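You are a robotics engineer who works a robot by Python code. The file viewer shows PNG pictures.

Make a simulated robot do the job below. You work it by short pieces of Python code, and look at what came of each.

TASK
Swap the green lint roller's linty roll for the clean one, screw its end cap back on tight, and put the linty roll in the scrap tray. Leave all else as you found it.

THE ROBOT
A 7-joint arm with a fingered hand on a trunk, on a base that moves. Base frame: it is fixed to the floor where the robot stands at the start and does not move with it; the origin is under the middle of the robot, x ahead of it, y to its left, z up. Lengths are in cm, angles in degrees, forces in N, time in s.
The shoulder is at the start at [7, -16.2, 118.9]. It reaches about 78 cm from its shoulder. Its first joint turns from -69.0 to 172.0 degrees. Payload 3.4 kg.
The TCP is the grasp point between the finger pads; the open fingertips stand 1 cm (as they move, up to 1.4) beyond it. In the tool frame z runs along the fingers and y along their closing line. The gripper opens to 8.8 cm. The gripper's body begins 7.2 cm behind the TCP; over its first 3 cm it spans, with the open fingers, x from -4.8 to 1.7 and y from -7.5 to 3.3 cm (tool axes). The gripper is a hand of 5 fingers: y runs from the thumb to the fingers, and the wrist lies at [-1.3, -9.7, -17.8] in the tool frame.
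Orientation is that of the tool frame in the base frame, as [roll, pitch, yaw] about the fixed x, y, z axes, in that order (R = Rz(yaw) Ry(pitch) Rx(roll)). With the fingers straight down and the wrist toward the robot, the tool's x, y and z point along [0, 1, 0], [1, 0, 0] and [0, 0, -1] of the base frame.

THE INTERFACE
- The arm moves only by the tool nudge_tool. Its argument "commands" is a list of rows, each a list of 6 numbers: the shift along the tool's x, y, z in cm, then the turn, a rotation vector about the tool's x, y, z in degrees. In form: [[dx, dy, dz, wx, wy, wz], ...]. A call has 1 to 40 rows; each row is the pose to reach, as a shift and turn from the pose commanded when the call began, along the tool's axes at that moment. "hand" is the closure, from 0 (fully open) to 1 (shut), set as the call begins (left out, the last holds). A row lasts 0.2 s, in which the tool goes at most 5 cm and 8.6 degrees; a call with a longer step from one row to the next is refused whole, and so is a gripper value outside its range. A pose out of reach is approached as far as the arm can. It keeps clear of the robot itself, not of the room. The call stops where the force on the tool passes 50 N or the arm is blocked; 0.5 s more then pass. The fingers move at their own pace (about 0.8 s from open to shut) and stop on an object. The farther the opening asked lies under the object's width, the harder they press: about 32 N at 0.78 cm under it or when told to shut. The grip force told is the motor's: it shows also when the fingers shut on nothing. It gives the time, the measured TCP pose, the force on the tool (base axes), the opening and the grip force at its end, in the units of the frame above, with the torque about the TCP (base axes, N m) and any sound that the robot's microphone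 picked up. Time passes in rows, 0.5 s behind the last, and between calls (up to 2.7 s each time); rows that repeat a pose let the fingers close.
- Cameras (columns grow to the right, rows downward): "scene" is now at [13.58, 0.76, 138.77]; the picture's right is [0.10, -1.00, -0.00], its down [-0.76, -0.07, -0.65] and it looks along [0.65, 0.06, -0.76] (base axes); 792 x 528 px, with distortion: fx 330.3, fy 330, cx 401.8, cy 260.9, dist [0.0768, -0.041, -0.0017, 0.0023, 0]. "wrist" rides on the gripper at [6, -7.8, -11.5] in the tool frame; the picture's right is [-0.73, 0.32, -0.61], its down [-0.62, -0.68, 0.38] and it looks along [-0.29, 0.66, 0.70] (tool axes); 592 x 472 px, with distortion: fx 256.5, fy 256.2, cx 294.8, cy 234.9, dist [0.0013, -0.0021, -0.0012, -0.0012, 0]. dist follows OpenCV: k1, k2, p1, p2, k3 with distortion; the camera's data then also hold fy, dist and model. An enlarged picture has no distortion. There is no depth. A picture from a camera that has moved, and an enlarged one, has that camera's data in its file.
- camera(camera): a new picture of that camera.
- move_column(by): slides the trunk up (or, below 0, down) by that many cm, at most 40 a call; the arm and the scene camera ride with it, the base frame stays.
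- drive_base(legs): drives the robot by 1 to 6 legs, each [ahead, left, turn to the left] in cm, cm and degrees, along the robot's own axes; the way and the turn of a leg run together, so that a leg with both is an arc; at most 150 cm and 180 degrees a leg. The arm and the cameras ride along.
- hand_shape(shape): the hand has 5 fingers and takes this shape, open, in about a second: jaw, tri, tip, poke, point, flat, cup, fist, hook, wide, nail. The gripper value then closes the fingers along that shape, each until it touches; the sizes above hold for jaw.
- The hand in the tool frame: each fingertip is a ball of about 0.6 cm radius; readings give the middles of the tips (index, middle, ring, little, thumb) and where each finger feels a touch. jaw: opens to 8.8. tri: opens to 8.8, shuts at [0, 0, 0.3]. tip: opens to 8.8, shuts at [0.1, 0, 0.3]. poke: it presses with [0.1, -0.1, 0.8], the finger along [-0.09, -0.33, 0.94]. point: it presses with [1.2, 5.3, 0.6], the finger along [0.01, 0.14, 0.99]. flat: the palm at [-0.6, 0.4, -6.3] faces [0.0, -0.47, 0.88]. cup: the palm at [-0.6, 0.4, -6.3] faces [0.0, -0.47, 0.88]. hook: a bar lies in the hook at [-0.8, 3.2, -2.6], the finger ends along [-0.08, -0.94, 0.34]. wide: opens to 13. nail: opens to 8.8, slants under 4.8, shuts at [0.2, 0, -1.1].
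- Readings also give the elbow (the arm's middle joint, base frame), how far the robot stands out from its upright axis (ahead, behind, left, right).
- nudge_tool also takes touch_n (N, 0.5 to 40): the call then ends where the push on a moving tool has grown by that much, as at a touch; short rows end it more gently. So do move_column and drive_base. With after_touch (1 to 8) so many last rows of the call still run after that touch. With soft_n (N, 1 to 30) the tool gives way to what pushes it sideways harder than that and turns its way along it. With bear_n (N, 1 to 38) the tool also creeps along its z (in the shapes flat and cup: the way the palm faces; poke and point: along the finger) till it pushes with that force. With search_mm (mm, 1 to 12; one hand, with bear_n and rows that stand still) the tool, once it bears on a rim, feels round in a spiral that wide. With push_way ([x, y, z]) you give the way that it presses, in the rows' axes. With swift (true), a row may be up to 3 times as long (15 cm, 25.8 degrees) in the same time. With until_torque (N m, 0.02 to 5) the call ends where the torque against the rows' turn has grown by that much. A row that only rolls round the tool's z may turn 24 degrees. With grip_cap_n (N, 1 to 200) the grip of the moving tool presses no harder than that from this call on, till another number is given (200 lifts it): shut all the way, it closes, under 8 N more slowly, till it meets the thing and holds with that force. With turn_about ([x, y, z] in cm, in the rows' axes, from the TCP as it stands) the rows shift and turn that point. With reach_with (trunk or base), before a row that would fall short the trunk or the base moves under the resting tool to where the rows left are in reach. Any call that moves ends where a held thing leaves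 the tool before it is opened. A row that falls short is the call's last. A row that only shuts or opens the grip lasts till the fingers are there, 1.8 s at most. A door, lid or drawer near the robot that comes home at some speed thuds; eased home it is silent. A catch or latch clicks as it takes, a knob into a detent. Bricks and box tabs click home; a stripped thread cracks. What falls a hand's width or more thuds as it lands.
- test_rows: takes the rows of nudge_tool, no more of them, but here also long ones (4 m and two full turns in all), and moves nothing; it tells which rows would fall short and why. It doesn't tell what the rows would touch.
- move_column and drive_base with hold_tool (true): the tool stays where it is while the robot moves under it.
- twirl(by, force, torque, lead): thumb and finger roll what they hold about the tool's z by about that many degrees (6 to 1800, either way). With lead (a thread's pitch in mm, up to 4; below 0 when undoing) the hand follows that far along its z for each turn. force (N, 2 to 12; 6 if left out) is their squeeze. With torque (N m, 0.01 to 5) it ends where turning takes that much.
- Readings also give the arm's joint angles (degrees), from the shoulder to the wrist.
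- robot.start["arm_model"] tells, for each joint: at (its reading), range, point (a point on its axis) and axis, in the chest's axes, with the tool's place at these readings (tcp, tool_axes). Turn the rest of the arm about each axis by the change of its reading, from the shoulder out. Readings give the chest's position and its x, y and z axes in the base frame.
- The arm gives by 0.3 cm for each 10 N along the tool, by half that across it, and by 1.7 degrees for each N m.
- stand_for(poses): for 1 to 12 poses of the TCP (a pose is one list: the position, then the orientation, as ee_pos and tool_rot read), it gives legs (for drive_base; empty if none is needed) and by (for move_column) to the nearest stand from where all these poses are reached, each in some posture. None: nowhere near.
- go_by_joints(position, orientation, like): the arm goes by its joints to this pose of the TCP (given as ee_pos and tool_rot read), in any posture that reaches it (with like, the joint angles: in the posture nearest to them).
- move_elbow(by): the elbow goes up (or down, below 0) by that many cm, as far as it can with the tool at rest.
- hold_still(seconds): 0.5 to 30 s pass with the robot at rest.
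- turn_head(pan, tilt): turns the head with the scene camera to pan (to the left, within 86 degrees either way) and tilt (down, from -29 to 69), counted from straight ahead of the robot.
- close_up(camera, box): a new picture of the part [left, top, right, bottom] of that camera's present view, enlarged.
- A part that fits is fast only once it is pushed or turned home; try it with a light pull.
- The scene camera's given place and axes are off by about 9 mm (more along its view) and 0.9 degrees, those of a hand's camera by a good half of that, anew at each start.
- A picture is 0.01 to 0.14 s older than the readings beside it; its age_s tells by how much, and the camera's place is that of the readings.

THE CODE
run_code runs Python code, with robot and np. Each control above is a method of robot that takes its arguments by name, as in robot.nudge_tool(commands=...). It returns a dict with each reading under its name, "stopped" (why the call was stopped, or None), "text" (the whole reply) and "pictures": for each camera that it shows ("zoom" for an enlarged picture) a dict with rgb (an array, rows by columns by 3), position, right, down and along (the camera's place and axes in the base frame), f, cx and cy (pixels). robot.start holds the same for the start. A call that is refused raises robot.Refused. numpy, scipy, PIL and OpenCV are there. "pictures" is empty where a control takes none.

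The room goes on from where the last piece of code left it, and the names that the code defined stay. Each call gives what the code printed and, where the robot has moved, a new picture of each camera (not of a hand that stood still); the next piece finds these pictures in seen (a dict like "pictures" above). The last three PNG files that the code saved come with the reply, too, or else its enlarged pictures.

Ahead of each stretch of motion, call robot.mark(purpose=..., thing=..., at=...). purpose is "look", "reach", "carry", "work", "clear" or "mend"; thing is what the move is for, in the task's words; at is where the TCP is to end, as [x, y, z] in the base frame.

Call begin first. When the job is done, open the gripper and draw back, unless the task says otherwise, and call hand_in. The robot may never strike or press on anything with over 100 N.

Request:
begin()

```text
The code runs in /workdir/runs/start0.
t: 0.0
ee_pos: [31.18, 12.17, 114.42]
tool_rot: [179.9, 0.0, 89.9]
force: [-0.3, 0.0, 0.6]
moment: [0.01, -0.03, 0.03]
opening: 8.75
finger_force: 0.2
shape: jaw
fingertips: [[0.52, 4.88, 0.12], [-0.98, 5.02, 0.34], [-2.36, 5.01, 0.05], [-3.61, 4.79, -1.67], [0.01, -5.0, 0.08]]
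joint angles: [138.2, -1.2, -93.9, 120.4, -82.3, 80.8, -59.4]
elbow: [27.81, -12.52, 141.41]
trunk travel left (down, up): [-67.5, 26.5]
robot x, y, heading: [-0.07, -0.19, 0.0]
stands out: [37.5, 26.1, 26.1, 26.1]
chest position: [0.08, 0.03, 118.85]
chest axes: [[1.0, 0.0, -0.0004], [0.0, 1.0, 0.0005], [0.0004, -0.0005, 1.0]]
head pan, tilt: [5.5, 49.6]
at 0 s; pictures: scene, wrist
```

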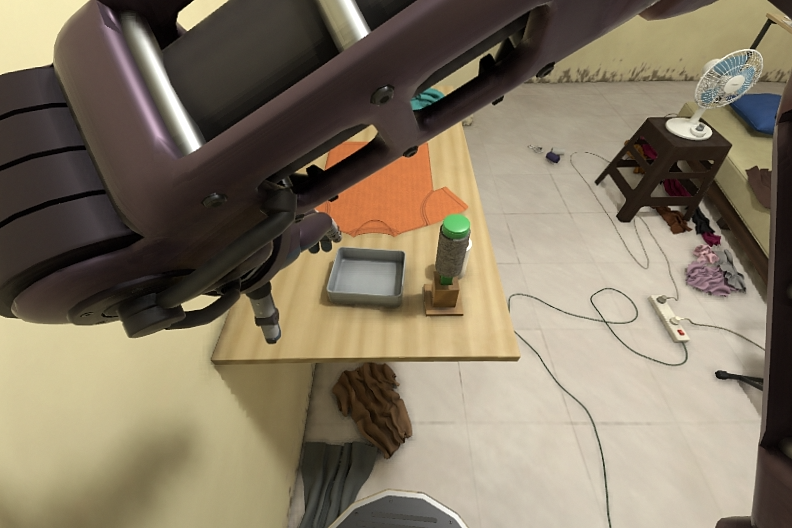

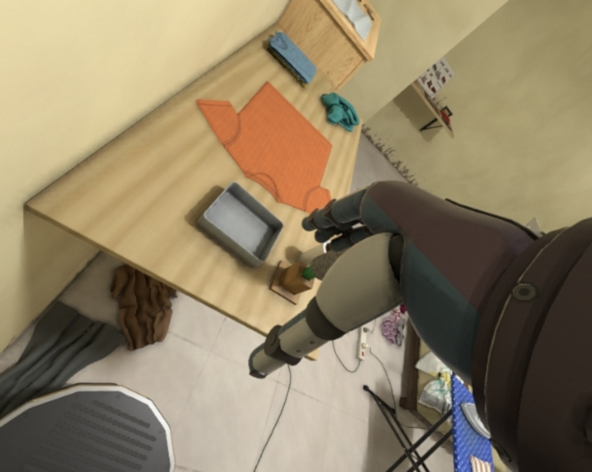

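```python
import numpy as np, json
from PIL import Image
s=robot.start
print({k:v for k,v in s.items() if k not in('pictures','text')})
for c,p in s['pictures'].items():
    print(c,{k:v for k,v in p.items() if k!='rgb'})
z1=robot.close_up(camera='scene',box=[400,195,520,325])
print({k:v for k,v in z1['pictures']['zoom'].items() if k!='rgb'}, z1['pictures']['zoom']['rgb'].shape)
z2=robot.close_up(camera='scene',box=[300,195,520,345])
z3=robot.close_up(camera='wrist',box=[250,220,370,320])
```

```text
{'stopped': None, 't': 0.0, 'ee_pos': [31.18, 12.17, 114.42], 'tool_rot': [179.9, 0.0, 89.9], 'force': [-0.3, 0.0, 0.6], 'moment': [0.01, -0.03, 0.03], 'opening': 8.75, 'finger_force': 0.2, 'shape': 'jaw', 'fingertips': [[0.52, 4.88, 0.12], [-0.98, 5.02, 0.34], [-2.36, 5.01, 0.05], [-3.61, 4.79, -1.67], [0.01, -5.0, 0.08]], 'joint angles': [138.2, -1.2, -93.9, 120.4, -82.3, 80.8, -59.4], 'elbow': [27.81, -12.52, 141.41], 'trunk travel left (down, up)': [-67.5, 26.5], 'robot x, y, heading': [-0.07, -0.19, 0.0], 'stands out': [37.5, 26.1, 26.1, 26.1], 'chest position': [0.08, 0.03, 118.85], 'chest axes': [[1.0, 0.0, -0.0004], [0.0, 1.0, 0.0005], [0.0004, -0.0005, 1.0]], 'head pan, tilt': [5.5, 49.6], 'arm_model': {'at': [138.21, -1.2, -93.93, 120.4, -82.34, 80.78, -59.4], 'range': [[-66.0, 170.0], [-23.0, 147.0], [-147.0, 147.0], [2.0, 144.0], [-164.0, 164.0], [-81.0, 81.0], [-172.0, 172.0]], 'point': [[6.95, -9.45, 0.01], [6.95, -16.11, 0.01], [13.13, -15.91, 6.92], [27.63, -12.61, 22.87], [26.78, -4.02, 21.02], [21.37, 11.06, 13.38], [24.68, 11.06, 8.98]], 'axis': [[0.0, -1.0, 0.0005], [0.7459, -0.0003, -0.6661], [0.6659, 0.0213, 0.7457], [-0.7451, 0.0689, 0.6634], [-0.3049, 0.8495, -0.4307], [-0.6872, -0.5093, -0.5181], [0.6021, -0.0002, -0.7985]], 'slides': [False, False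, False, False, False, False, False], 'tcp': [31.06, 12.32, -4.4], 'tool_axes': [[-0.0002, 1.0, -0.0003], [1.0, 0.0002, 0.0003], [0.0003, -0.0003, -1.0]]}}
scene {'position': array([ 13.58,   0.76, 138.77]), 'right': array([ 9.670e-02, -9.953e-01, -5.000e-04]), 'down': array([-0.758 , -0.0733, -0.6481]), 'along': array([ 0.645 ,  0.0631, -0.7616]), 'f': 330.3, 'cx': 401.8, 'cy': 260.9, 'fy': 330.0, 'dist': array([ 0.0768, -0.041 , -0.0017,  0.0023,  0.    ]), 'model': 'radial', 'age_s': 0.096}
wrist {'position': array([ 23.27,  18.08, 125.89]), 'right': array([ 0.3237, -0.7269,  0.6057]), 'down': array([-0.681 , -0.6234, -0.3842]), 'along': array([ 0.6569, -0.2882, -0.6967]), 'f': 256.5, 'cx': 294.8, 'cy': 234.9, 'fy': 256.2, 'dist': array([ 0.0013, -0.0021, -0.0012, -0.0012,  0.    ]), 'model': 'radial', 'age_s': 0.1}
{'position': array([ 13.58,   0.76, 138.77]), 'right': array([ 9.670e-02, -9.953e-01, -5.000e-04]), 'down': array([-0.758 , -0.0733, -0.6481]), 'along': array([ 0.645 ,  0.0631, -0.7616]), 'f': 1333.1, 'cx': 163.8, 'cy': 265.1, 'age_s': 0.096} (524, 792, 3)
at 0 s; pictures: 002_zoom.png, 003_zoom.png, 004_zoom.png
```

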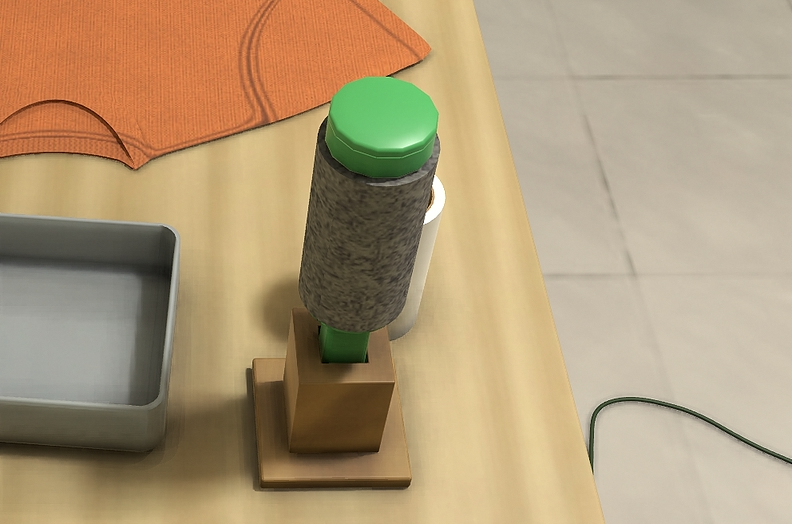

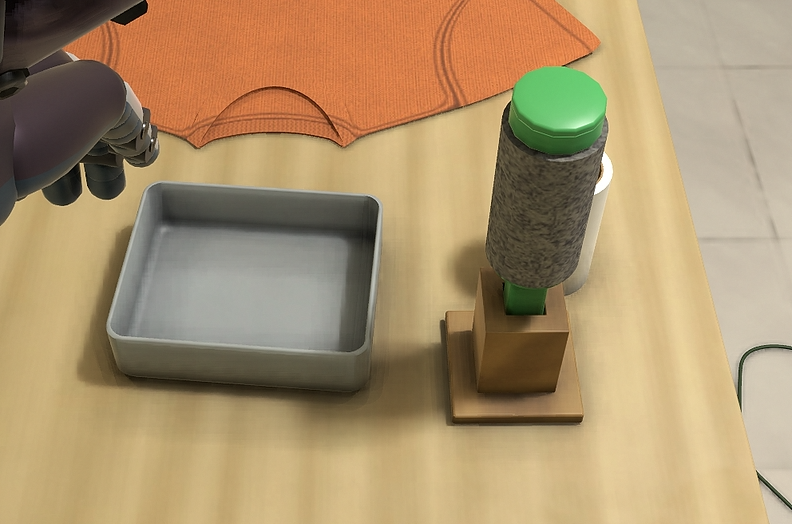

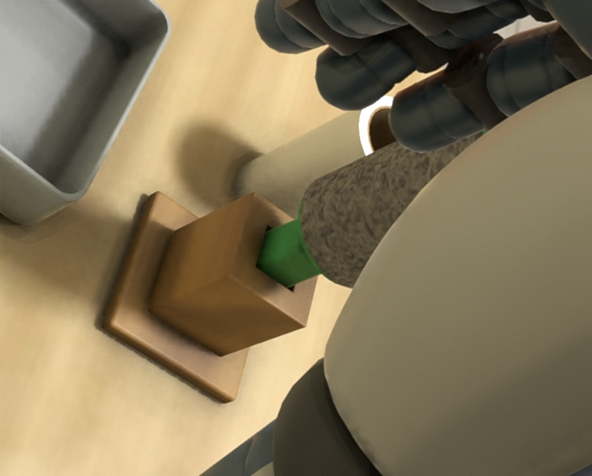

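```python
import cv2
from scipy.spatial.transform import Rotation as Rot
def ray(p,u,v):
    if 'dist' in p and p.get('dist') is not None:
        K=np.array([[p['f'],0,p['cx']],[0,p.get('fy',p['f']),p['cy']],[0,0,1]])
        x,y=cv2.undistortPoints(np.array([[[u,v]]],float),K,np.array(p['dist'],float))[0,0]
    else:
        x,y=(u-p['cx'])/p['f'],(v-p['cy'])/p['f']
    d=x*np.array(p['right'])+y*np.array(p['down'])+np.array(p['along'])
    return np.array(p['position'],float),d/np.linalg.norm(d)
def tri(*obs):
    A=np.zeros((3,3));b=np.zeros(3);R=[ray(*o) for o in obs]
    for o,d in R:
        M=np.eye(3)-np.outer(d,d);A+=M;b+=M@o
    X=np.linalg.solve(A,b)
    return X.round(2),[round(float(np.linalg.norm(np.cross(X-o,d))),2) for o,d in R]
def onz(p,u,v,z):
    o,d=ray(p,u,v);return (o+d*(z-o[2])/d[2]).round(2)
def proj(p,X):
    X=np.atleast_2d(np.array(X,float))-np.array(p['position'])
    c=np.c_[X@np.array(p['right']),X@np.array(p['down']),X@np.array(p['along'])]
    K=np.array([[p['f'],0,p['cx']],[0,p.get('fy',p['f']),p['cy']],[0,0,1]])
    d=np.array(p['dist'],float) if p.get('dist') is not None else np.zeros(5)
    return cv2.projectPoints(c,np.zeros(3),np.zeros(3),K,d)[0][:,0]
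Z1=z1['pictures']['zoom'];Z2=z2['pictures']['zoom'];Z3=z3['pictures']['zoom']
S0=s['pictures']['scene'];W0=s['pictures']['wrist']
print('base near-left top',tri((Z1,260,480),(Z3,106,322)))
print('base near-right top',tri((Z1,411,479),(Z3,236,398)))
print('base far-left top',tri((Z1,253,359),(Z3,158,192)))
print('block top near-left',tri((Z1,298,383),(Z3,230,277)))
print('block top near-right',tri((Z1,394,381),(Z3,305,326)))
print('block top far-left',tri((Z1,293,310),(Z3,253,194)))
print('block bot near-left',tri((Z1,291,452),(Z3,152,308)))
print('block bot near-right',tri((Z1,379,451),(Z3,222,355)))
print('table corner L',tri((S0,212,359),(W0,25,205)))
print('table corner R',tri((S0,520,357),(W0,318,357)))
z4=robot.close_up(camera='wrist',box=[180,160,340,290])
z5=robot.close_up(camera='scene',box=[420,205,490,293])
```

```text
base near-left top (array([49.29, -0.63, 80.76]), [0.19, 0.19])
base near-right top (array([50.15, -8.2 , 80.73]), [0.23, 0.23])
base far-left top (array([56.08,  0.15, 81.62]), [0.13, 0.13])
block top near-left (array([50.52, -1.97, 87.57]), [0.16, 0.16])
block top near-right (array([51.37, -6.53, 87.07]), [0.11, 0.11])
block top far-left (array([54.92, -1.59, 87.42]), [0.1, 0.1])
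block bot near-left (array([50.8 , -2.09, 81.37]), [0.28, 0.28])
block bot near-right (array([51.45, -6.57, 80.97]), [0.19, 0.19])
table corner L (array([36.57, 37.3 , 80.93]), [0.54, 0.54])
table corner R (array([ 43.32, -18.87,  78.82]), [0.51, 0.51])
at 0 s; pictures: 005_zoom.png, 006_zoom.png
```

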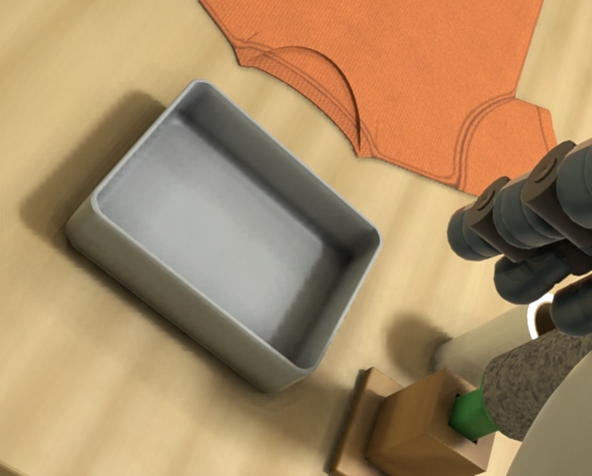

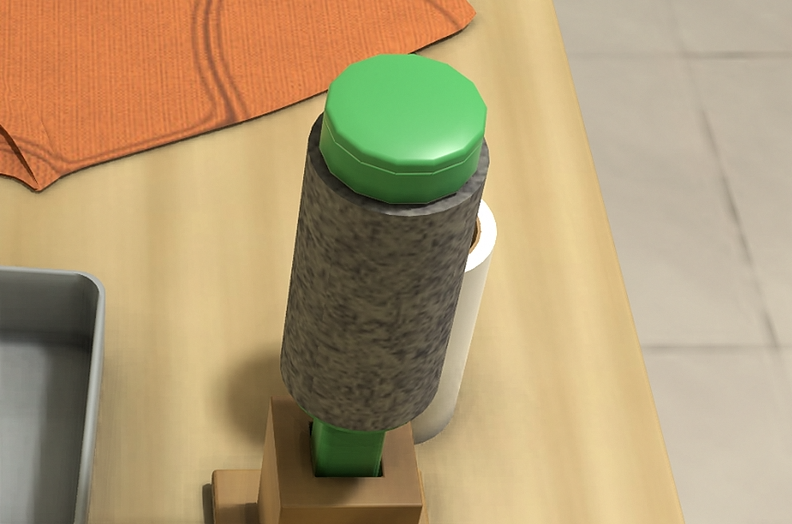

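```python
Z4=z4['pictures']['zoom'];Z5=z5['pictures']['zoom']
for n,(u,v) in dict(nl=(298,383),nr=(394,381),fl=(293,310),fr=(386,311),hl=(319,363),hr=(369,363)).items(): print(n,onz(Z1,u,v,87.3))
def at_x(p,u,v,x):
    o,d=ray(p,u,v);return (o+d*(x-o[0])/d[0]).round(2)
for x in (52.6,53.2,53.8):
    print('cap top',at_x(Z5,406,108,x))
for z in (103,104,105):
    print(z,[onz(Z5,u,v,z) for u,v in [(325,104),(487,112),(408,54),(405,166)]])
print('roll top near',at_x(Z5,400,215,50.7),'cap bottom near',at_x(Z5,402,204,51.0),'roll bottom near',at_x(Z5,360,432,50.7))
print('roll width',at_x(Z5,281,365,53.2),at_x(Z5,440,380,53.2))
print('tray',tri((Z2,108,330),(Z4,92,205)),tri((Z2,366,349),(Z4,310,372)),tri((Z2,380,199),(Z4,381,238)),tri((Z2,150,184),(Z4,200,80)))
print('white top',onz(Z5,497,232,90),onz(Z3,360,120,90), 'white bot', onz(Z5,440,432,80),onz(Z3,237,185,80))
print(robot.test_rows(commands=[[0,0,0,0,0,0]])['text'])
```

```text
nl [50.52 -1.98 87.3 ]
nr [51.07 -6.48 87.3 ]
fl [54.89 -1.59 87.3 ]
fr [55.27 -6.15 87.3 ]
hl [51.78 -2.94 87.3 ]
hr [52.01 -5.31 87.3 ]
cap top [ 52.6   -4.09 102.86]
cap top [ 53.2   -4.16 102.31]
cap top [ 53.8   -4.24 101.75]
103 [array([ 52.4 ,  -1.93, 103.  ]), array([ 52.5 ,  -6.19, 103.  ]), array([ 54.59,  -4.14, 103.  ]), array([ 50.26,  -4.02, 103.  ])]
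104 [array([ 51.31,  -1.86, 104.  ]), array([ 51.41,  -6.  , 104.  ]), array([ 53.45,  -4.  , 104.  ]), array([ 49.24,  -3.89, 104.  ])]
105 [array([ 50.22,  -1.78, 105.  ]), array([ 50.32,  -5.8 , 105.  ]), array([ 52.3 ,  -3.87, 105.  ]), array([ 48.21,  -3.75, 105.  ])]
roll top near [ 50.7   -4.17 100.75] cap bottom near [ 51.    -4.21 100.86] roll bottom near [50.7  -4.12 91.22]
roll width [53.2  -1.66 91.12] [53.2  -6.63 90.96]
tray (array([49.37, 18.7 , 86.68]), [0.21, 0.21]) (array([50.93,  4.55, 84.57]), [0.21, 0.21]) (array([61.66,  4.75, 85.14]), [0.04, 0.04]) (array([60.12, 18.74, 86.82]), [0.11, 0.11])
white top [60.7  -8.84 90.  ] [60.34 -3.93 90.  ] white bot [59.75 -8.27 80.  ] [60.98 -4.36 80.  ]
every row is in reach
fingertips at the last pose, as now bent (base frame): [[36.0, 12.8, 114.3], [36.1, 11.4, 114.2], [36.1, 10.0, 114.5], [35.9, 8.7, 116.1], [26.1, 12.3, 114.4]]
at 0 s; pictures: scene, wrist
```

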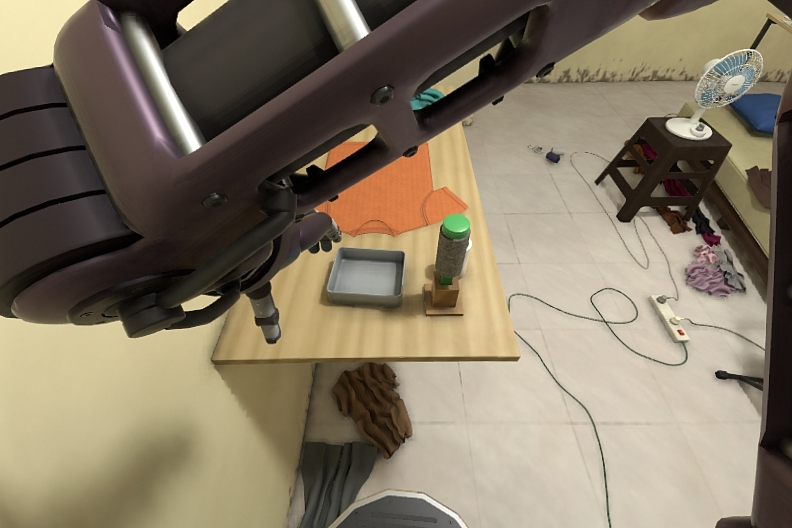

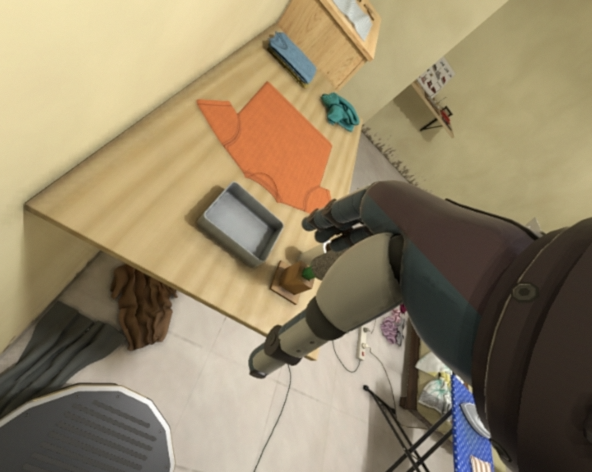

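```python
from scipy.optimize import least_squares
AM=s['arm_model'];q0=np.array(AM['at']);RG=np.array(AM['range']);PT=np.array(AM['point']);AX=np.array(AM['axis']);AX=AX/np.linalg.norm(AX,axis=1)[:,None]
T0p=np.array(AM['tcp']);T0R=np.array(AM['tool_axes']).T
def fk(q,full=False):
    R=np.eye(3);t=np.zeros(3);pts=[]
    for i in range(7):
        pts.append(R@PT[i]+t)
        Ri=Rot.from_rotvec(AX[i]*np.radians(q[i]-q0[i])).as_matrix()
        t=R@(PT[i]-Ri@PT[i])+t;R=R@Ri
    if full: return R@T0p+t,R@T0R,np.array(pts)
    return R@T0p+t,R@T0R
def Rdown(yaw): return Rot.from_euler('xyz',[180,0,yaw],degrees=True).as_matrix()
def ik(p,R,chest,qi,w=0.002):
    def f(q):
        a,B=fk(q)
        return np.r_[a+chest-p,Rot.from_matrix(B@R.T).as_rotvec()*30,w*(q-qi)]
    r=least_squares(f,np.clip(qi,RG[:,0]+.01,RG[:,1]-.01),bounds=(RG[:,0],RG[:,1]))
    return r.x,np.linalg.norm(r.fun[:6])
mid=RG.mean(1)
for h in (0,12,25):
    ch=np.array([0,0,118.85+h]);print('h',h)
    for sgn in (1,-1):
        q=q0.copy()
        for yaw in range(90,90+sgn*200,sgn*20):
            q,e=ik(np.array([53,-4.1,101.7]),Rdown(yaw),ch,q)
            print(yaw,round(e,2),q.round(0),(fk(q,True)[2][3]+ch).round(0))
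            if e>1:break
```

```text
h 0
90 0.0 [ 117.   25. -124.  109. -114.   59.  -86.] [ 34. -27. 130.]
110 0.0 [ 117.   30. -125.  109. -112.   45. -109.] [ 33. -30. 130.]
130 0.0 [ 113.   35. -121.  104.  -97.   36. -145.] [ 32. -32. 128.]
150 2.45 [ 101.   39. -105.  103.  -90.   44. -172.] [ 32. -33. 123.]
90 0.0 [ 117.   25. -124.  109. -114.   59.  -86.] [ 34. -27. 130.]
70 0.0 [ 117.   19. -123.  106. -109.   70.  -69.] [ 34. -24. 131.]
50 0.0 [ 116.   13. -123.   99. -101.   80.  -56.] [ 35. -21. 131.]
30 0.0 [ 119.    3. -131.   89.  -84.   81.  -45.] [ 35. -16. 132.]
10 0.0 [ 121.   -7. -142.   78.  -64.   81.  -39.] [ 34. -11. 133.]
-10 2.6 [ 122.   -8. -147.   75.  -52.   81.  -28.] [ 34. -10. 133.]
h 12
90 0.0 [ 102.   21. -130.  104. -133.   55.  -73.] [ 36. -25. 135.]
110 0.0 [ 104.   24. -135.  104. -136.   37.  -88.] [ 36. -27. 136.]
130 0.0 [ 110.   21. -145.  100. -137.   14. -100.] [ 35. -26. 138.]
150 1.46 [ 101.   29. -132.   96.  -90.   16. -172.] [ 35. -29. 135.]
90 0.0 [ 102.   21. -130.  104. -133.   55.  -73.] [ 36. -25. 135.]
70 0.0 [ 100.   16. -127.  101. -126.   68.  -60.] [ 37. -23. 134.]
50 0.0 [  98.   11. -125.   94. -116.   79.  -48.] [ 38. -20. 134.]
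30 0.0 [ 100.    4. -129.   84. -100.   81.  -37.] [ 38. -16. 134.]
10 0.0 [ 102.   -4. -138.   72.  -81.   81.  -30.] [ 37. -12. 135.]
-10 0.8 [ 102.  -10. -147.   62.  -61.   81.  -25.] [ 37.  -9. 135.]
-30 3.28 [ 102.   -8. -147.   62.  -52.   81.  -11.] [ 37. -10. 135.]
h 25
90 0.0 [  83.   16. -133.   88. -149.   49.  -66.] [ 37. -23. 138.]
110 0.0 [  85.   18. -137.   87. -156.   33.  -75.] [ 37. -24. 139.]
130 0.0 [  87.   19. -141.   83. -164.   14.  -83.] [ 37. -24. 140.]
150 0.0 [  87.   18. -144.   74. -164.   -6.  -97.] [ 37. -24. 140.]
170 0.99 [  85.   15. -147.   64. -164.  -25. -111.] [ 37. -22. 139.]
190 4.33 [  81.   13. -147.   54. -164.  -42. -126.] [ 37. -21. 137.]
90 0.0 [  83.   16. -133.   88. -149.   49.  -66.] [ 37. -23. 138.]
70 0.0 [  80.   12. -129.   85. -140.   63.  -57.] [ 37. -20. 137.]
50 0.0 [  78.    8. -125.   77. -130.   73.  -48.] [ 37. -18. 136.]
30 0.0 [  75.    3. -122.   66. -120.   81.  -40.] [ 37. -15. 135.]
10 0.0 [  77.   -6. -131.   51.  -99.   81.  -33.] [ 36. -11. 135.]
-10 0.56 [  76.  -14. -147.   34.  -71.   81.  -31.] [ 35.  -7. 134.]
-30 3.06 [  78.  -12. -147.   37.  -61.   81.  -16.] [ 36.  -8. 135.]
at 0 s; pictures: none, as the robot has not moved
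```

```python
from scipy.spatial.transform import Slerp
ST={'p':np.array(s['ee_pos'],float),'R':Rot.from_euler('xyz',s['tool_rot'],degrees=True).as_matrix()}
LAST={'r':s}
def meas(r): return np.array(r['ee_pos'],float),Rot.from_euler('xyz',r['tool_rot'],degrees=True).as_matrix()
def sync(r=None):
    ST['p'],ST['R']=meas(r or LAST['r'])
def torow(p,R):
    return list(np.r_[ST['R'].T@(p-ST['p']),Rot.from_matrix(ST['R'].T@R).as_rotvec(degrees=True)].round(3))
def path(wps,step=3.0,astep=7.0,ease=True,smooth=0):
    P=[ST['p']]+[np.array(w[0],float) for w in wps];Rs=[ST['R']]+[w[1] for w in wps]
    L=[0]
    for i in range(len(wps)):
        a=np.degrees(Rot.from_matrix(Rs[i].T@Rs[i+1]).magnitude())
        L.append(L[-1]+max(np.linalg.norm(P[i+1]-P[i])/step,a/astep,1e-3))
    L=np.array(L);sl=Slerp(L,Rot.from_matrix(np.array(Rs)));P=np.array(P)
    n=int(np.ceil(L[-1]))+(2 if ease else 0)
    w=np.ones(n)
    if ease and n>=4: w[0]=w[-1]=0.35;w[1]=w[-2]=0.7
    u=np.clip(np.cumsum(w)/w.sum()*L[-1],0,L[-1])
    pp=np.array([[np.interp(x,L,P[:,k]) for k in range(3)] for x in u])
    for _ in range(smooth):
        q=np.vstack([P[0],pp]);pp[:-1]=0.25*q[:-2]+0.5*q[1:-1]+0.25*q[2:]
    return [(pp[i],sl(u[i]).as_matrix()) for i in range(n)]
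def rows_of(ps): return [[float(x) for x in torow(p,R)] for p,R in ps]
def show(r):
    print({k:r[k] for k in r if k in('stopped','t','ee_pos','tool_rot','force','moment','opening','finger_force','fingertips','joint angles','elbow','chest position')})
    ex=[k for k in r if k not in s and k!='pictures']
    if ex: print({k:r[k] for k in ex})
def run(ps,**kw):
    r=robot.nudge_tool(commands=rows_of(ps),**kw);LAST['r']=r
    if r['stopped'] or 'bear_n' in kw or 'soft_n' in kw: sync(r)
    else: ST['p'],ST['R']=ps[-1]
    show(r);return r
def test(ps): print(robot.test_rows(commands=rows_of(ps))['text'])
C=np.array([53.0,-4.1,102.0])
ps=path([(C+[0,0,5],Rdown(15))])
print(len(ps));test(ps)
ps2=ps+[(C,Rdown(15))]+[(C,Rdown(y)) for y in range(25,156,10)]
test(ps2)
```

```text
13
every row is in reach
fingertips at the last pose, as now bent (base frame): [[54.7, -8.6, 106.8], [53.4, -9.0, 106.7], [52.0, -9.4, 107.0], [50.7, -9.5, 108.6], [51.6, 0.9, 106.9]]
would fall short: row 28 (row 28: joint 7 at its end (1 is at the shoulder); short by 0.2 cm and 11.0 degrees; another posture of the arm reaches the last pose; with reach_with the robot looks for a place from which the rows are in reach)
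fingertips at the last pose, as now bent (base frame): [[54.5, 0.7, 101.8], [55.9, 0.2, 101.7], [57.1, -0.4, 102.0], [58.2, -1.1, 103.6], [50.8, -8.5, 101.9]]
at 0 s; pictures: scene, wrist
```

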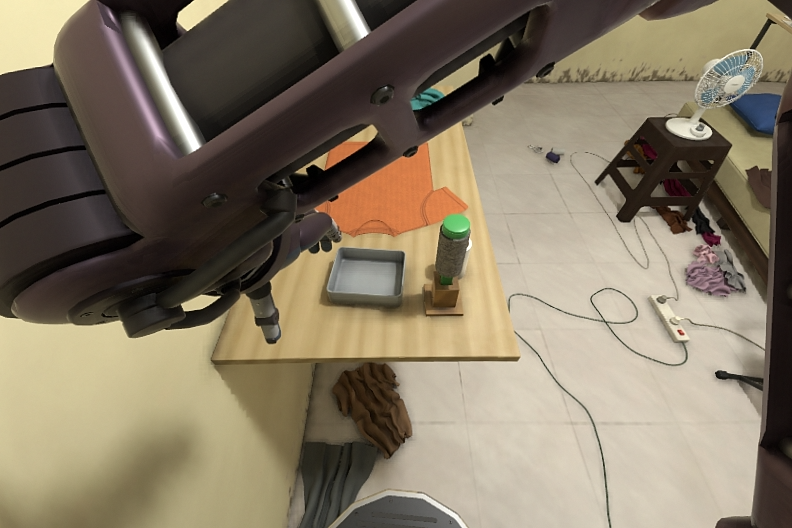

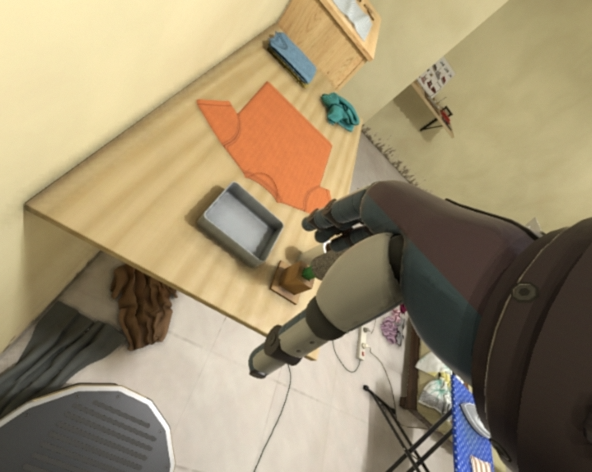

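```python
robot.mark(purpose='reach',thing='end cap',at=[53.0,-4.1,106.5])
r=robot.hand_shape(shape='tri');show(r)
r=run(path([(np.array([53,-4.1,106.5]),Rdown(15))]),hand=0.15)
A=r['pictures']
za=robot.close_up(camera='wrist',box=[190,200,390,400])['pictures']['zoom']
zb=robot.close_up(camera='scene',box=[370,160,540,330])['pictures']['zoom']
```

```text
{'stopped': None, 't': 0.9, 'ee_pos': [31.17, 12.17, 114.42], 'tool_rot': [179.9, 0.0, 89.9], 'force': [-0.3, 0.5, 0.1], 'moment': [0.01, -0.02, 0.04], 'opening': 8.63, 'finger_force': 0.0, 'fingertips': [[0.71, 4.88, 0.18], [-0.75, 5.0, 0.32], [-2.13, -0.66, -4.16], [-3.11, -0.69, -4.73], [0.01, -5.0, 0.08]], 'joint angles': [138.2, -1.2, -93.9, 120.4, -82.3, 80.8, -59.4], 'elbow': [27.81, -12.52, 141.41], 'chest position': [0.07, 0.03, 118.85]}
{'stopped': None, 't': 4.5, 'ee_pos': [52.93, -3.83, 106.46], 'tool_rot': [179.9, 0.2, 15.2], 'force': [1.0, 0.5, -0.4], 'moment': [-0.01, 0.01, -0.01], 'opening': 7.46, 'finger_force': 0.0, 'fingertips': [[0.64, 4.37, 0.37], [-0.68, 4.46, 0.33], [-2.07, -0.63, -4.6], [-2.99, -0.7, -5.22], [-0.07, -4.41, 0.18]], 'joint angles': [128.4, -6.5, -142.1, 79.4, -61.3, 81.0, -46.5], 'elbow': [32.34, -10.9, 136.21], 'chest position': [0.14, -0.04, 119.07]}
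{"joints allow a turn about the tool's z of": [0.0, -120.0]}
at 4 s; pictures: scene, wrist, 014_zoom.png, 015_zoom.png
```

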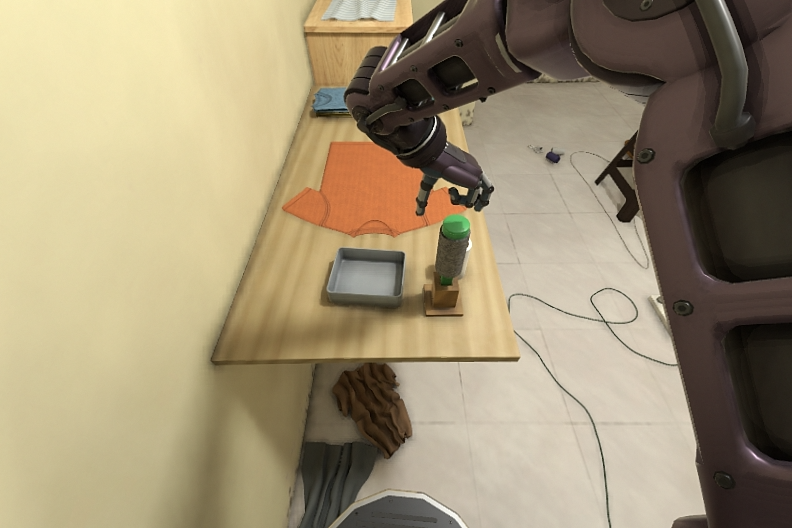

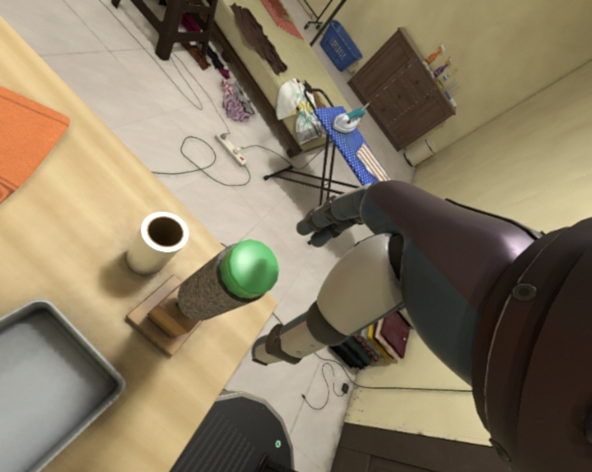

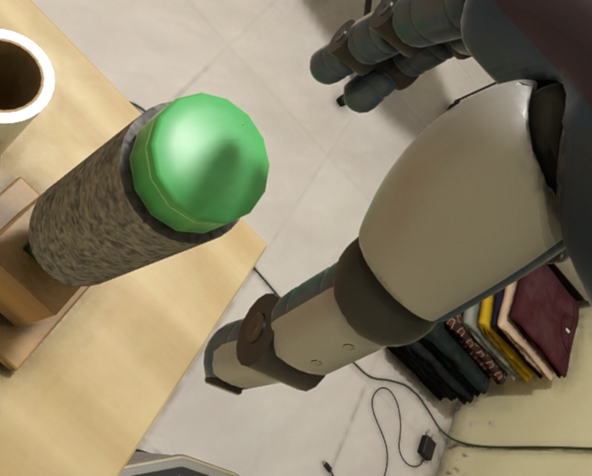

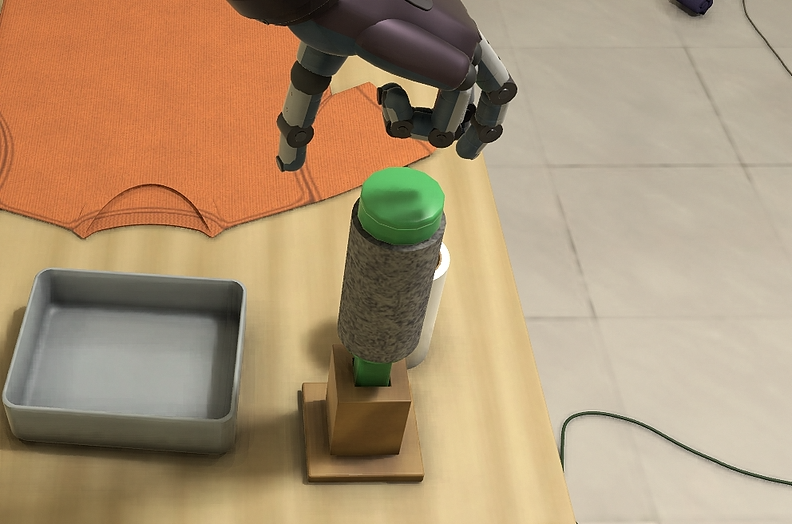

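```python
def tips(r):
    p,R=meas(r);return np.array(r['fingertips'])@R.T+p
rA=LAST['r'];T=tips(rA);print(T.round(2))
print('wrist zoom',proj(za,T).round(0));print('scene zoom',proj(zb,T).round(0))
print('cap top',tri((za,206,157),(zb,403,192)))
zc=robot.close_up(camera='wrist',box=[110,190,290,360])['pictures']['zoom']
zd=robot.close_up(camera='scene',box=[405,180,505,246])['pictures']['zoom']
def draw(p,pts,name,circles=[]):
    im=np.ascontiguousarray(p['rgb']).copy()
    for u,v in (proj(p,pts) if len(pts) else []): cv2.drawMarker(im,(int(round(u)),int(round(v))),(255,0,0),cv2.MARKER_CROSS,10,1)
    for c,rad in circles:
        a=np.linspace(0,2*np.pi,60);X=np.array(c)+rad*np.c_[np.cos(a),np.sin(a),0*a]
        cv2.polylines(im,[(proj(p,X)*16).astype(np.int32)],True,(255,0,255),1,cv2.LINE_AA,4)
    Image.fromarray(im).save(name)
draw(za,T,'a.png');draw(zd,T,'b.png');draw(zc,[],'c.png')
```

```text
[[ 54.69  -7.88 106.1 ]
 [ 53.44  -8.31 106.14]
 [ 50.78  -3.75 111.07]
 [ 49.88  -3.92 111.69]
 [ 51.71   0.41 106.27]]
wrist zoom [[330.  68.]
 [364.  94.]
 [518. 228.]
 [576. 251.]
 [228. 386.]]
scene zoom [[487. 124.]
 [498. 140.]
 [419.  86.]
 [425.  87.]
 [318. 150.]]
cap top (array([ 54.56,  -4.81, 101.83]), [0.66, 0.66])
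at 4 s; pictures: a.png, b.png, c.png
```

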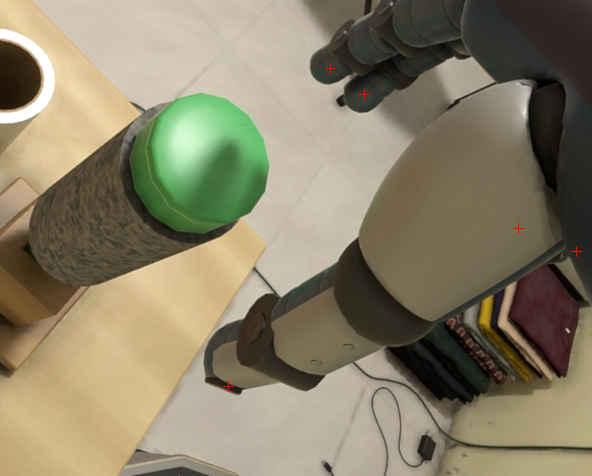

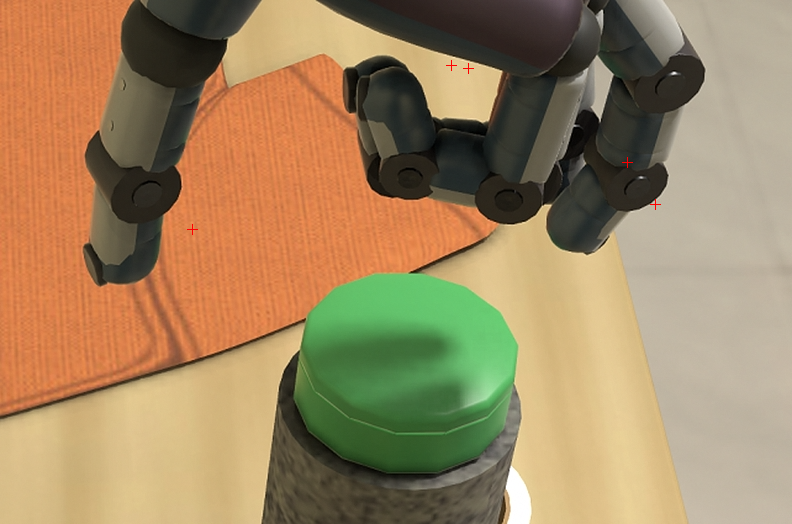

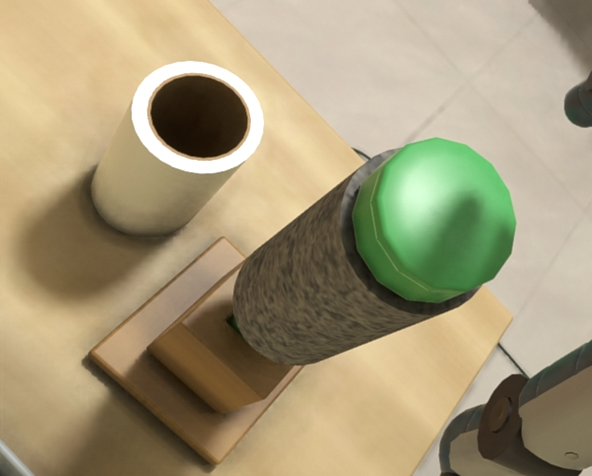

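```python
ze=robot.close_up(camera='wrist',box=[0,280,200,440])['pictures']['zoom']
zf=robot.close_up(camera='wrist',box=[230,290,330,390])['pictures']['zoom']
zg=robot.close_up(camera='wrist',box=[280,180,380,260])['pictures']['zoom']
draw(zf,T,'a.png');draw(zg,T,'b.png');draw(ze,[],'c.png')
print(zf['f'],zg['f'],proj(zf,T[4]),proj(zg,T[:2]))
```

```text
1215.2 1517.0 [[208.97371152 343.98539783]] [[145.69010986 289.75940718]
 [229.54249247 353.45846109]]
at 4 s; pictures: a.png, b.png, c.png
```

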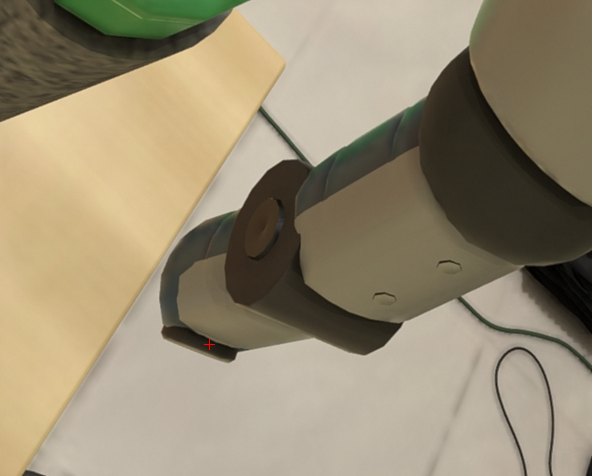

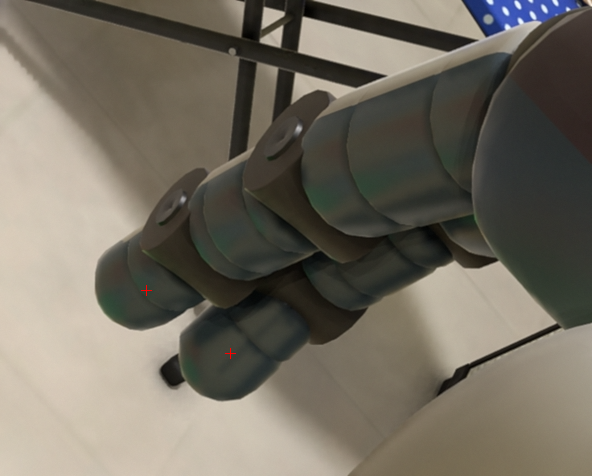

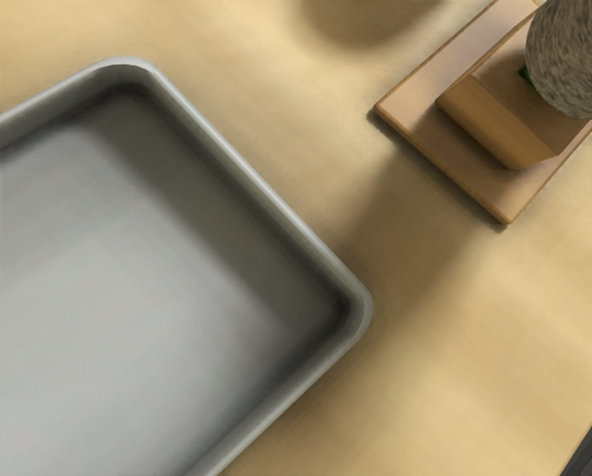

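```python
def corr(p,c):
    B=np.array([p['right'],p['down'],p['along']],float).T
    B2=B@Rot.from_rotvec(np.radians(c[3:])).as_matrix()
    q=dict(p);q['position']=np.array(p['position'])+B@c[:3];q['right'],q['down'],q['along']=B2.T
    return q
def pj(p,X):
    if p.get('dist') is not None: return proj(p,X)[0]
    X=np.array(X)-p['position'];z=X@p['along']
    return np.array([p['f']*(X@p['right'])/z+p['cx'],p['f']*(X@p['down'])/z+p['cy']])
WA=A['wrist'];SA=A['scene']
# (camera id, picture, u, v, sigma px)
OBS={
'b_nl':[(0,Z1,260,480,2),(1,Z3,106,322,3),(1,zc,214,462,3)],
'b_nr':[(0,Z1,411,479,2),(1,Z3,236,398,3)],
'b_fl':[(0,Z1,253,359,2),(1,Z3,158,192,3),(1,zc,90,353,2)],
't_nl':[(0,Z1,298,383,2),(1,Z3,230,277,3),(1,zc,265,397,3)],
't_nr':[(0,Z1,394,381,2),(1,Z3,305,326,2)],
't_fl':[(0,Z1,293,310,2),(1,Z3,253,194,2),(1,zc,181,321,2)],
'u_nl':[(0,Z1,291,452,2),(1,Z3,152,308,3),(1,zc,219,413,2)],
'u_nr':[(0,Z1,379,451,2),(1,Z3,222,355,2)],
'tabL':[(0,S0,212,359,1.2),(1,W0,25,205,1.2)],
'tabR':[(0,S0,520,357,1.2),(1,W0,318,357,2),(1,zf,285,63,3)],
'sleeve':[(0,Z1,432,52,2),(1,WA,70,121,1.5)],
'neckR':[(0,Z2,346,147,2),(1,Z4,361,156,2)],
'neckL':[(0,Z2,198,148,2),(1,Z4,241,65,2)],
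'sleeveL':[(0,SA,282,208,1),(1,W0,197,101,1)],
'hemL':[(0,SA,331,142,1),(1,W0,268,82,1)],
'cap':[(0,Z5,406,108,3),(0,zd,410,346,4),(1,zc,443,214,4)],
}
KN=[(0,zd,127,252,6,T[4]),(0,zd,577,224,5,T[1]),(1,zg,143,281,6,T[0]),(1,zg,228,352,6,T[1]),(1,zf,217,295,20,T[4])]
def BA(verbose=True):
    names=list(OBS);X0=[tri(*[(o[1],o[2],o[3]) for o in OBS[n]])[0] for n in names]
    def f(x):
        c=x[:12].reshape(2,6);X=x[12:].reshape(-1,3);res=[]
        for n,P in zip(names,X):
            for k,p,u,v,sg in OBS[n]: res+=list((pj(corr(p,c[k]),P)-[u,v])/sg)
        for k,p,u,v,sg,P in KN: res+=list((pj(corr(p,c[k]),P)-[u,v])/sg)
        res+=list(c[0]/[.6,.6,.9,.6,.6,.6])+list(c[1]/[.35,.35,.5,.35,.35,.35])
        return np.array(res)
    o=least_squares(f,np.r_[np.zeros(12),np.ravel(X0)],loss='soft_l1')
    c=o.x[:12].reshape(2,6);X=dict(zip(names,o.x[12:].reshape(-1,3)))
    if verbose:
        print(c.round(2),o.cost)
        for n in names: print(n,X[n].round(2),[(pj(corr(p,c[k]),X[n])-[u,v]).round(0).tolist() for k,p,u,v,sg in OBS[n]])
        print([(pj(corr(p,c[k]),P)-[u,v]).round(0).tolist() for k,p,u,v,sg,P in KN])
    return c,X
CC,XX=BA()
```

```text
Traceback (most recent call last):
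  File "code9", line 11, in <module>
    WA=A['wrist'];SA=A['scene']
       ~^^^^^^^^^
KeyError: 'wrist'
at 4 s; pictures: none, as the robot has not moved
```

```python
WA=robot.camera(camera='wrist')['pictures']['wrist'];SA=robot.camera(camera='scene')['pictures']['scene']
OBS={
'b_nl':[(0,Z1,260,480,2),(1,Z3,106,322,3),(1,zc,214,462,3)],
'b_nr':[(0,Z1,411,479,2),(1,Z3,236,398,3)],
'b_fl':[(0,Z1,253,359,2),(1,Z3,158,192,3),(1,zc,90,353,2)],
't_nl':[(0,Z1,298,383,2),(1,Z3,230,277,3),(1,zc,265,397,3)],
't_nr':[(0,Z1,394,381,2),(1,Z3,305,326,2)],
't_fl':[(0,Z1,293,310,2),(1,Z3,253,194,2),(1,zc,181,321,2)],
'u_nl':[(0,Z1,291,452,2),(1,Z3,152,308,3),(1,zc,219,413,2)],
'u_nr':[(0,Z1,379,451,2),(1,Z3,222,355,2)],
'tabL':[(0,S0,212,359,1.2),(1,W0,25,205,1.2)],
'tabR':[(0,S0,520,357,1.2),(1,W0,318,357,2),(1,zf,285,63,3)],
'sleeve':[(0,Z1,432,52,2),(1,WA,70,121,1.5)],
'neckR':[(0,Z2,346,147,2),(1,Z4,361,156,2)],
'neckL':[(0,Z2,198,148,2),(1,Z4,241,65,2)],
'sleeveL':[(0,SA,282,208,1),(1,W0,197,101,1)],
'hemL':[(0,SA,331,142,1),(1,W0,268,82,1)],
'cap':[(0,Z5,406,108,3),(0,zd,410,346,4),(1,zc,443,214,4)],
}
KN=[(0,zd,127,252,6,T[4]),(0,zd,577,224,5,T[1]),(1,zg,143,281,6,T[0]),(1,zg,228,352,6,T[1]),(1,zf,217,295,20,T[4])]
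def BA(verbose=True):
    names=list(OBS);X0=[tri(*[(o[1],o[2],o[3]) for o in OBS[n]])[0] for n in names]
    def f(x):
        c=x[:12].reshape(2,6);X=x[12:].reshape(-1,3);res=[]
        for n,P in zip(names,X):
            for k,p,u,v,sg in OBS[n]: res+=list((pj(corr(p,c[k]),P)-[u,v])/sg)
        for k,p,u,v,sg,P in KN: res+=list((pj(corr(p,c[k]),P)-[u,v])/sg)
        res+=list(c[0]/[.6,.6,.9,.6,.6,.6])+list(c[1]/[.35,.35,.5,.35,.35,.35])
        return np.array(res)
    o=least_squares(f,np.r_[np.zeros(12),np.ravel(X0)],loss='soft_l1')
    c=o.x[:12].reshape(2,6);X=dict(zip(names,o.x[12:].reshape(-1,3)))
    if verbose:
        print(c.round(2),o.cost)
        for n in names: print(n,X[n].round(2),[(pj(corr(p,c[k]),X[n])-[u,v]).round(0).tolist() for k,p,u,v,sg in OBS[n]])
        print([(pj(corr(p,c[k]),P)-[u,v]).round(0).tolist() for k,p,u,v,sg,P in KN])
    return c,X
CC,XX=BA()
```

```text
[[ 0.63 -0.42 -0.97 -0.22  0.57  0.26]
 [-0.12 -0.02 -1.26 -0.21  0.29 -0.08]] 10.88860162437344
b_nl [50.54 -2.03 78.44] [[-0.0, 0.0], [2.0, 0.0], [-1.0, 0.0]]
b_nr [ 51.32 -10.    78.53] [[0.0, -1.0], [-1.0, 1.0]]
b_fl [58.18 -1.32 78.8 ] [[0.0, 0.0], [0.0, -1.0], [-0.0, 0.0]]
t_nl [52.06 -3.5  85.42] [[1.0, 0.0], [0.0, -1.0], [-1.0, 2.0]]
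t_nr [52.68 -8.23 85.22] [[-0.0, 1.0], [1.0, -1.0]]
t_fl [56.79 -3.14 85.21] [[1.0, 1.0], [1.0, -0.0], [-1.0, 1.0]]
u_nl [52.16 -3.52 78.98] [[-1.0, -1.0], [-2.0, 2.0], [1.0, -1.0]]
u_nr [52.79 -8.32 78.68] [[-0.0, 0.0], [0.0, -0.0]]
tabL [37.83 39.33 76.79] [[-0.0, 0.0], [0.0, -0.0]]
tabR [ 43.1  -20.56  77.85] [[-1.0, -0.0], [-1.0, 3.0], [0.0, -1.0]]
sleeve [ 85.66 -12.51  78.73] [[-0.0, 0.0], [0.0, -0.0]]
neckR [72.98  6.73 78.39] [[-0.0, -1.0], [-1.0, 1.0]]
neckL [71.67 17.55 78.56] [[-0.0, -1.0], [-0.0, 0.0]]
sleeveL [79.37 38.12 80.08] [[0.0, 0.0], [0.0, -0.0]]
hemL [111.88  31.83  80.69] [[0.0, 1.0], [0.0, -1.0]]
cap [ 54.71  -5.64 101.4 ] [[-1.0, 1.0], [-1.0, 0.0], [2.0, -4.0]]
[[-0.0, -3.0], [3.0, -2.0], [1.0, 8.0], [-6.0, -4.0], [11.0, -12.0]]
at 4 s; pictures: none, as the robot has not moved
```

```python
LEV=[(['tabL','tabR','sleeve','neckR','neckL','sleeveL','hemL'],[0,0,.2,.2,.2,.2,.2],0.15),(['b_nl','b_nr','b_fl','u_nl','u_nr'],[0]*5,0.08),(['t_nl','t_nr','t_fl'],[0]*3,0.05)]
VERT=[('t_nl','u_nl'),('t_nr','u_nr')]
def BA(verbose=True,KN=KN):
    names=list(OBS);X0=[tri(*[(o[1],o[2],o[3]) for o in OBS[n]])[0] for n in names]
    def f(x):
        c=x[:12].reshape(2,6);X=x[12:].reshape(-1,3);res=[];D=dict(zip(names,X))
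        for n,P in zip(names,X):
            for k,p,u,v,sg in OBS[n]: res+=list((pj(corr(p,c[k]),P)-[u,v])/sg)
        for k,p,u,v,sg,P in KN: res+=list((pj(corr(p,c[k]),P)-[u,v])/sg)
        for ns,of,sg in LEV:
            z=np.array([D[n][2] for n in ns])-of;res+=list((z-z.mean())/sg)
        for a,b in VERT: res+=list((D[a]-D[b])[:2]/0.05)
        res+=list(c[0]/[.6,.6,.9,.6,.6,.6])+list(c[1]/[.35,.35,.5,.35,.35,.35])
        return np.array(res)
    o=least_squares(f,np.r_[np.zeros(12),np.ravel(X0)],loss='soft_l1',f_scale=2)
    c=o.x[:12].reshape(2,6);X=dict(zip(names,o.x[12:].reshape(-1,3)))
    cov=np.linalg.inv(o.jac.T@o.jac);sd=np.sqrt(np.diag(cov))
    print(c.round(2),o.cost,'cap',X['cap'].round(2),sd[12:].reshape(-1,3)[names.index('cap')].round(2),'table',X['tabR'].round(2))
    if verbose:
        for n in names: print(n,X[n].round(2),[(pj(corr(p,c[k]),X[n])-[u,v]).round(0).tolist() for k,p,u,v,sg in OBS[n]])
        print([(pj(corr(p,c[k]),P)-[u,v]).round(0).tolist() for k,p,u,v,sg,P in KN])
    return c,X
CC,XX=BA()
_=BA(False,KN[:4])
_=BA(False,[])
print(LAST['r']['text'])
```

```text
[[ 0.51 -0.67 -0.82 -0.45  0.69  0.48]
 [-0.1  -0.03 -1.17 -0.28  0.24 -0.19]] 16.357639511728884 cap [ 54.67  -5.64 101.4 ] [0.13 0.09 0.15] table [ 43.08 -20.49  77.92]
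b_nl [50.38 -1.98 78.75] [[-0.0, -1.0], [4.0, -0.0], [1.0, 3.0]]
b_nr [51.1  -9.91 78.78] [[-0.0, -1.0], [-0.0, 2.0]]
b_fl [58.11 -1.32 78.79] [[-0.0, 0.0], [0.0, -1.0], [0.0, 0.0]]
t_nl [52.11 -3.55 85.24] [[2.0, 1.0], [-0.0, -1.0], [-3.0, 0.0]]
t_nr [52.63 -8.23 85.22] [[0.0, 1.0], [1.0, -1.0]]
t_fl [56.72 -3.14 85.23] [[1.0, 0.0], [1.0, -0.0], [-1.0, 1.0]]
u_nl [52.12 -3.55 78.83] [[-1.0, 0.0], [-3.0, 2.0], [-0.0, -1.0]]
u_nr [52.63 -8.24 78.8 ] [[-1.0, -0.0], [-0.0, 0.0]]
tabL [37.45 38.73 77.94] [[-1.0, 1.0], [1.0, -0.0]]
tabR [ 43.08 -20.49  77.92] [[-1.0, -1.0], [-1.0, 3.0], [1.0, -0.0]]
sleeve [ 85.98 -12.72  78.16] [[-0.0, 1.0], [0.0, -1.0]]
neckR [73.08  6.66 78.14] [[-0.0, -1.0], [-0.0, 1.0]]
neckL [71.95 17.52 78.15] [[0.0, -0.0], [-0.0, 0.0]]
sleeveL [81.44 38.93 78.16] [[1.0, 0.0], [-0.0, -0.0]]
hemL [115.92  32.6   78.16] [[1.0, 0.0], [-0.0, -1.0]]
cap [ 54.67  -5.64 101.4 ] [[-1.0, 1.0], [-1.0, 1.0], [2.0, -4.0]]
[[-1.0, -3.0], [4.0, -4.0], [1.0, 7.0], [-5.0, -5.0], [9.0, -9.0]]
[[ 0.53 -0.62 -0.88 -0.39  0.65  0.49]
 [-0.11 -0.01 -1.24 -0.22  0.22 -0.17]] 16.091357195935736 cap [ 54.69  -5.63 101.39] [0.13 0.09 0.15] table [ 43.1  -20.49  77.89]
[[ 0.55 -0.   -0.1  -0.33  0.7   0.45]
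 [-0.1   0.38 -0.62 -0.27 -0.06 -0.14]] 11.423751418956865 cap [ 54.34  -5.63 100.87] [0.28 0.18 0.47] table [ 42.95 -20.4   77.44]
t: 4.5
ee_pos: [52.93, -3.83, 106.46]
tool_rot: [179.9, 0.2, 15.2]
force: [1.0, 0.5, -0.4]
moment: [-0.01, 0.01, -0.01]
opening: 7.46
finger_force: 0.0
shape: tri
fingertips: [[0.64, 4.37, 0.37], [-0.68, 4.46, 0.33], [-2.07, -0.63, -4.6], [-2.99, -0.7, -5.22], [-0.07, -4.41, 0.18]]
joint angles: [128.4, -6.5, -142.1, 79.4, -61.3, 81.0, -46.5]
elbow: [32.34, -10.9, 136.21]
joints allow a turn about the tool's z of: [0.0, -120.0]
trunk travel left (down, up): [-67.5, 26.5]
robot x, y, heading: [-0.07, -0.19, 0.0]
stands out: [58.1, 26.1, 26.1, 26.1]
chest position: [0.14, -0.04, 119.07]
chest axes: [[1.0, 0.0, -0.001], [0.0, 1.0, 0.0006], [0.001, -0.0006, 1.0]]
head pan, tilt: [5.5, 49.6]
at 4 s; pictures: none, as the robot has not moved
```

```python
cS=lambda p:corr(p,CC[0]);cW=lambda p:corr(p,CC[1])
cx,cy=54.67,-5.64
circ=[((cx,cy,101.1),2.25),((cx,cy,99.7),2.25),((cx,cy,99.6),2.55),((cx,cy,89.5),2.55)]
print(tri((cW(zc),198,116),(cW(Z3),398,133)))
for z in (87.6,88,88.4): print(z,onz(cW(zc),198,116,z),onz(cW(zc),133,110,z),onz(cW(zc),263,122,z),onz(cW(zc),150,112,z),onz(cW(zc),249,120,z),onz(cS(Z5),497,232,z))
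wc=onz(cW(zc),198,116,88)
circ+=[(wc,2.3),(wc-[0,0,10],2.3)]
draw(cW(zc),[],'a.png',circ);draw(cS(Z5),[],'b.png',circ);draw(cW(Z3),[],'c.png',circ)
```

```text
(array([63.06, -7.8 , 88.43]), [0.12, 0.12])
87.6 [63.21 -8.32 87.6 ] [64.72 -6.39 87.6 ] [ 61.54 -10.46  87.6 ] [64.32 -6.87 87.6 ] [ 61.94 -10.    87.6 ] [ 63.23 -10.92  87.6 ]
88 [63.13 -8.13 88.  ] [64.62 -6.23 88.  ] [ 61.48 -10.25  88.  ] [64.23 -6.7  88.  ] [61.88 -9.79 88.  ] [ 62.85 -10.83  88.  ]
88.4 [63.05 -7.95 88.4 ] [64.52 -6.07 88.4 ] [ 61.42 -10.03  88.4 ] [64.13 -6.53 88.4 ] [61.81 -9.59 88.4 ] [ 62.47 -10.75  88.4 ]
at 4 s; pictures: a.png, b.png, c.png
```

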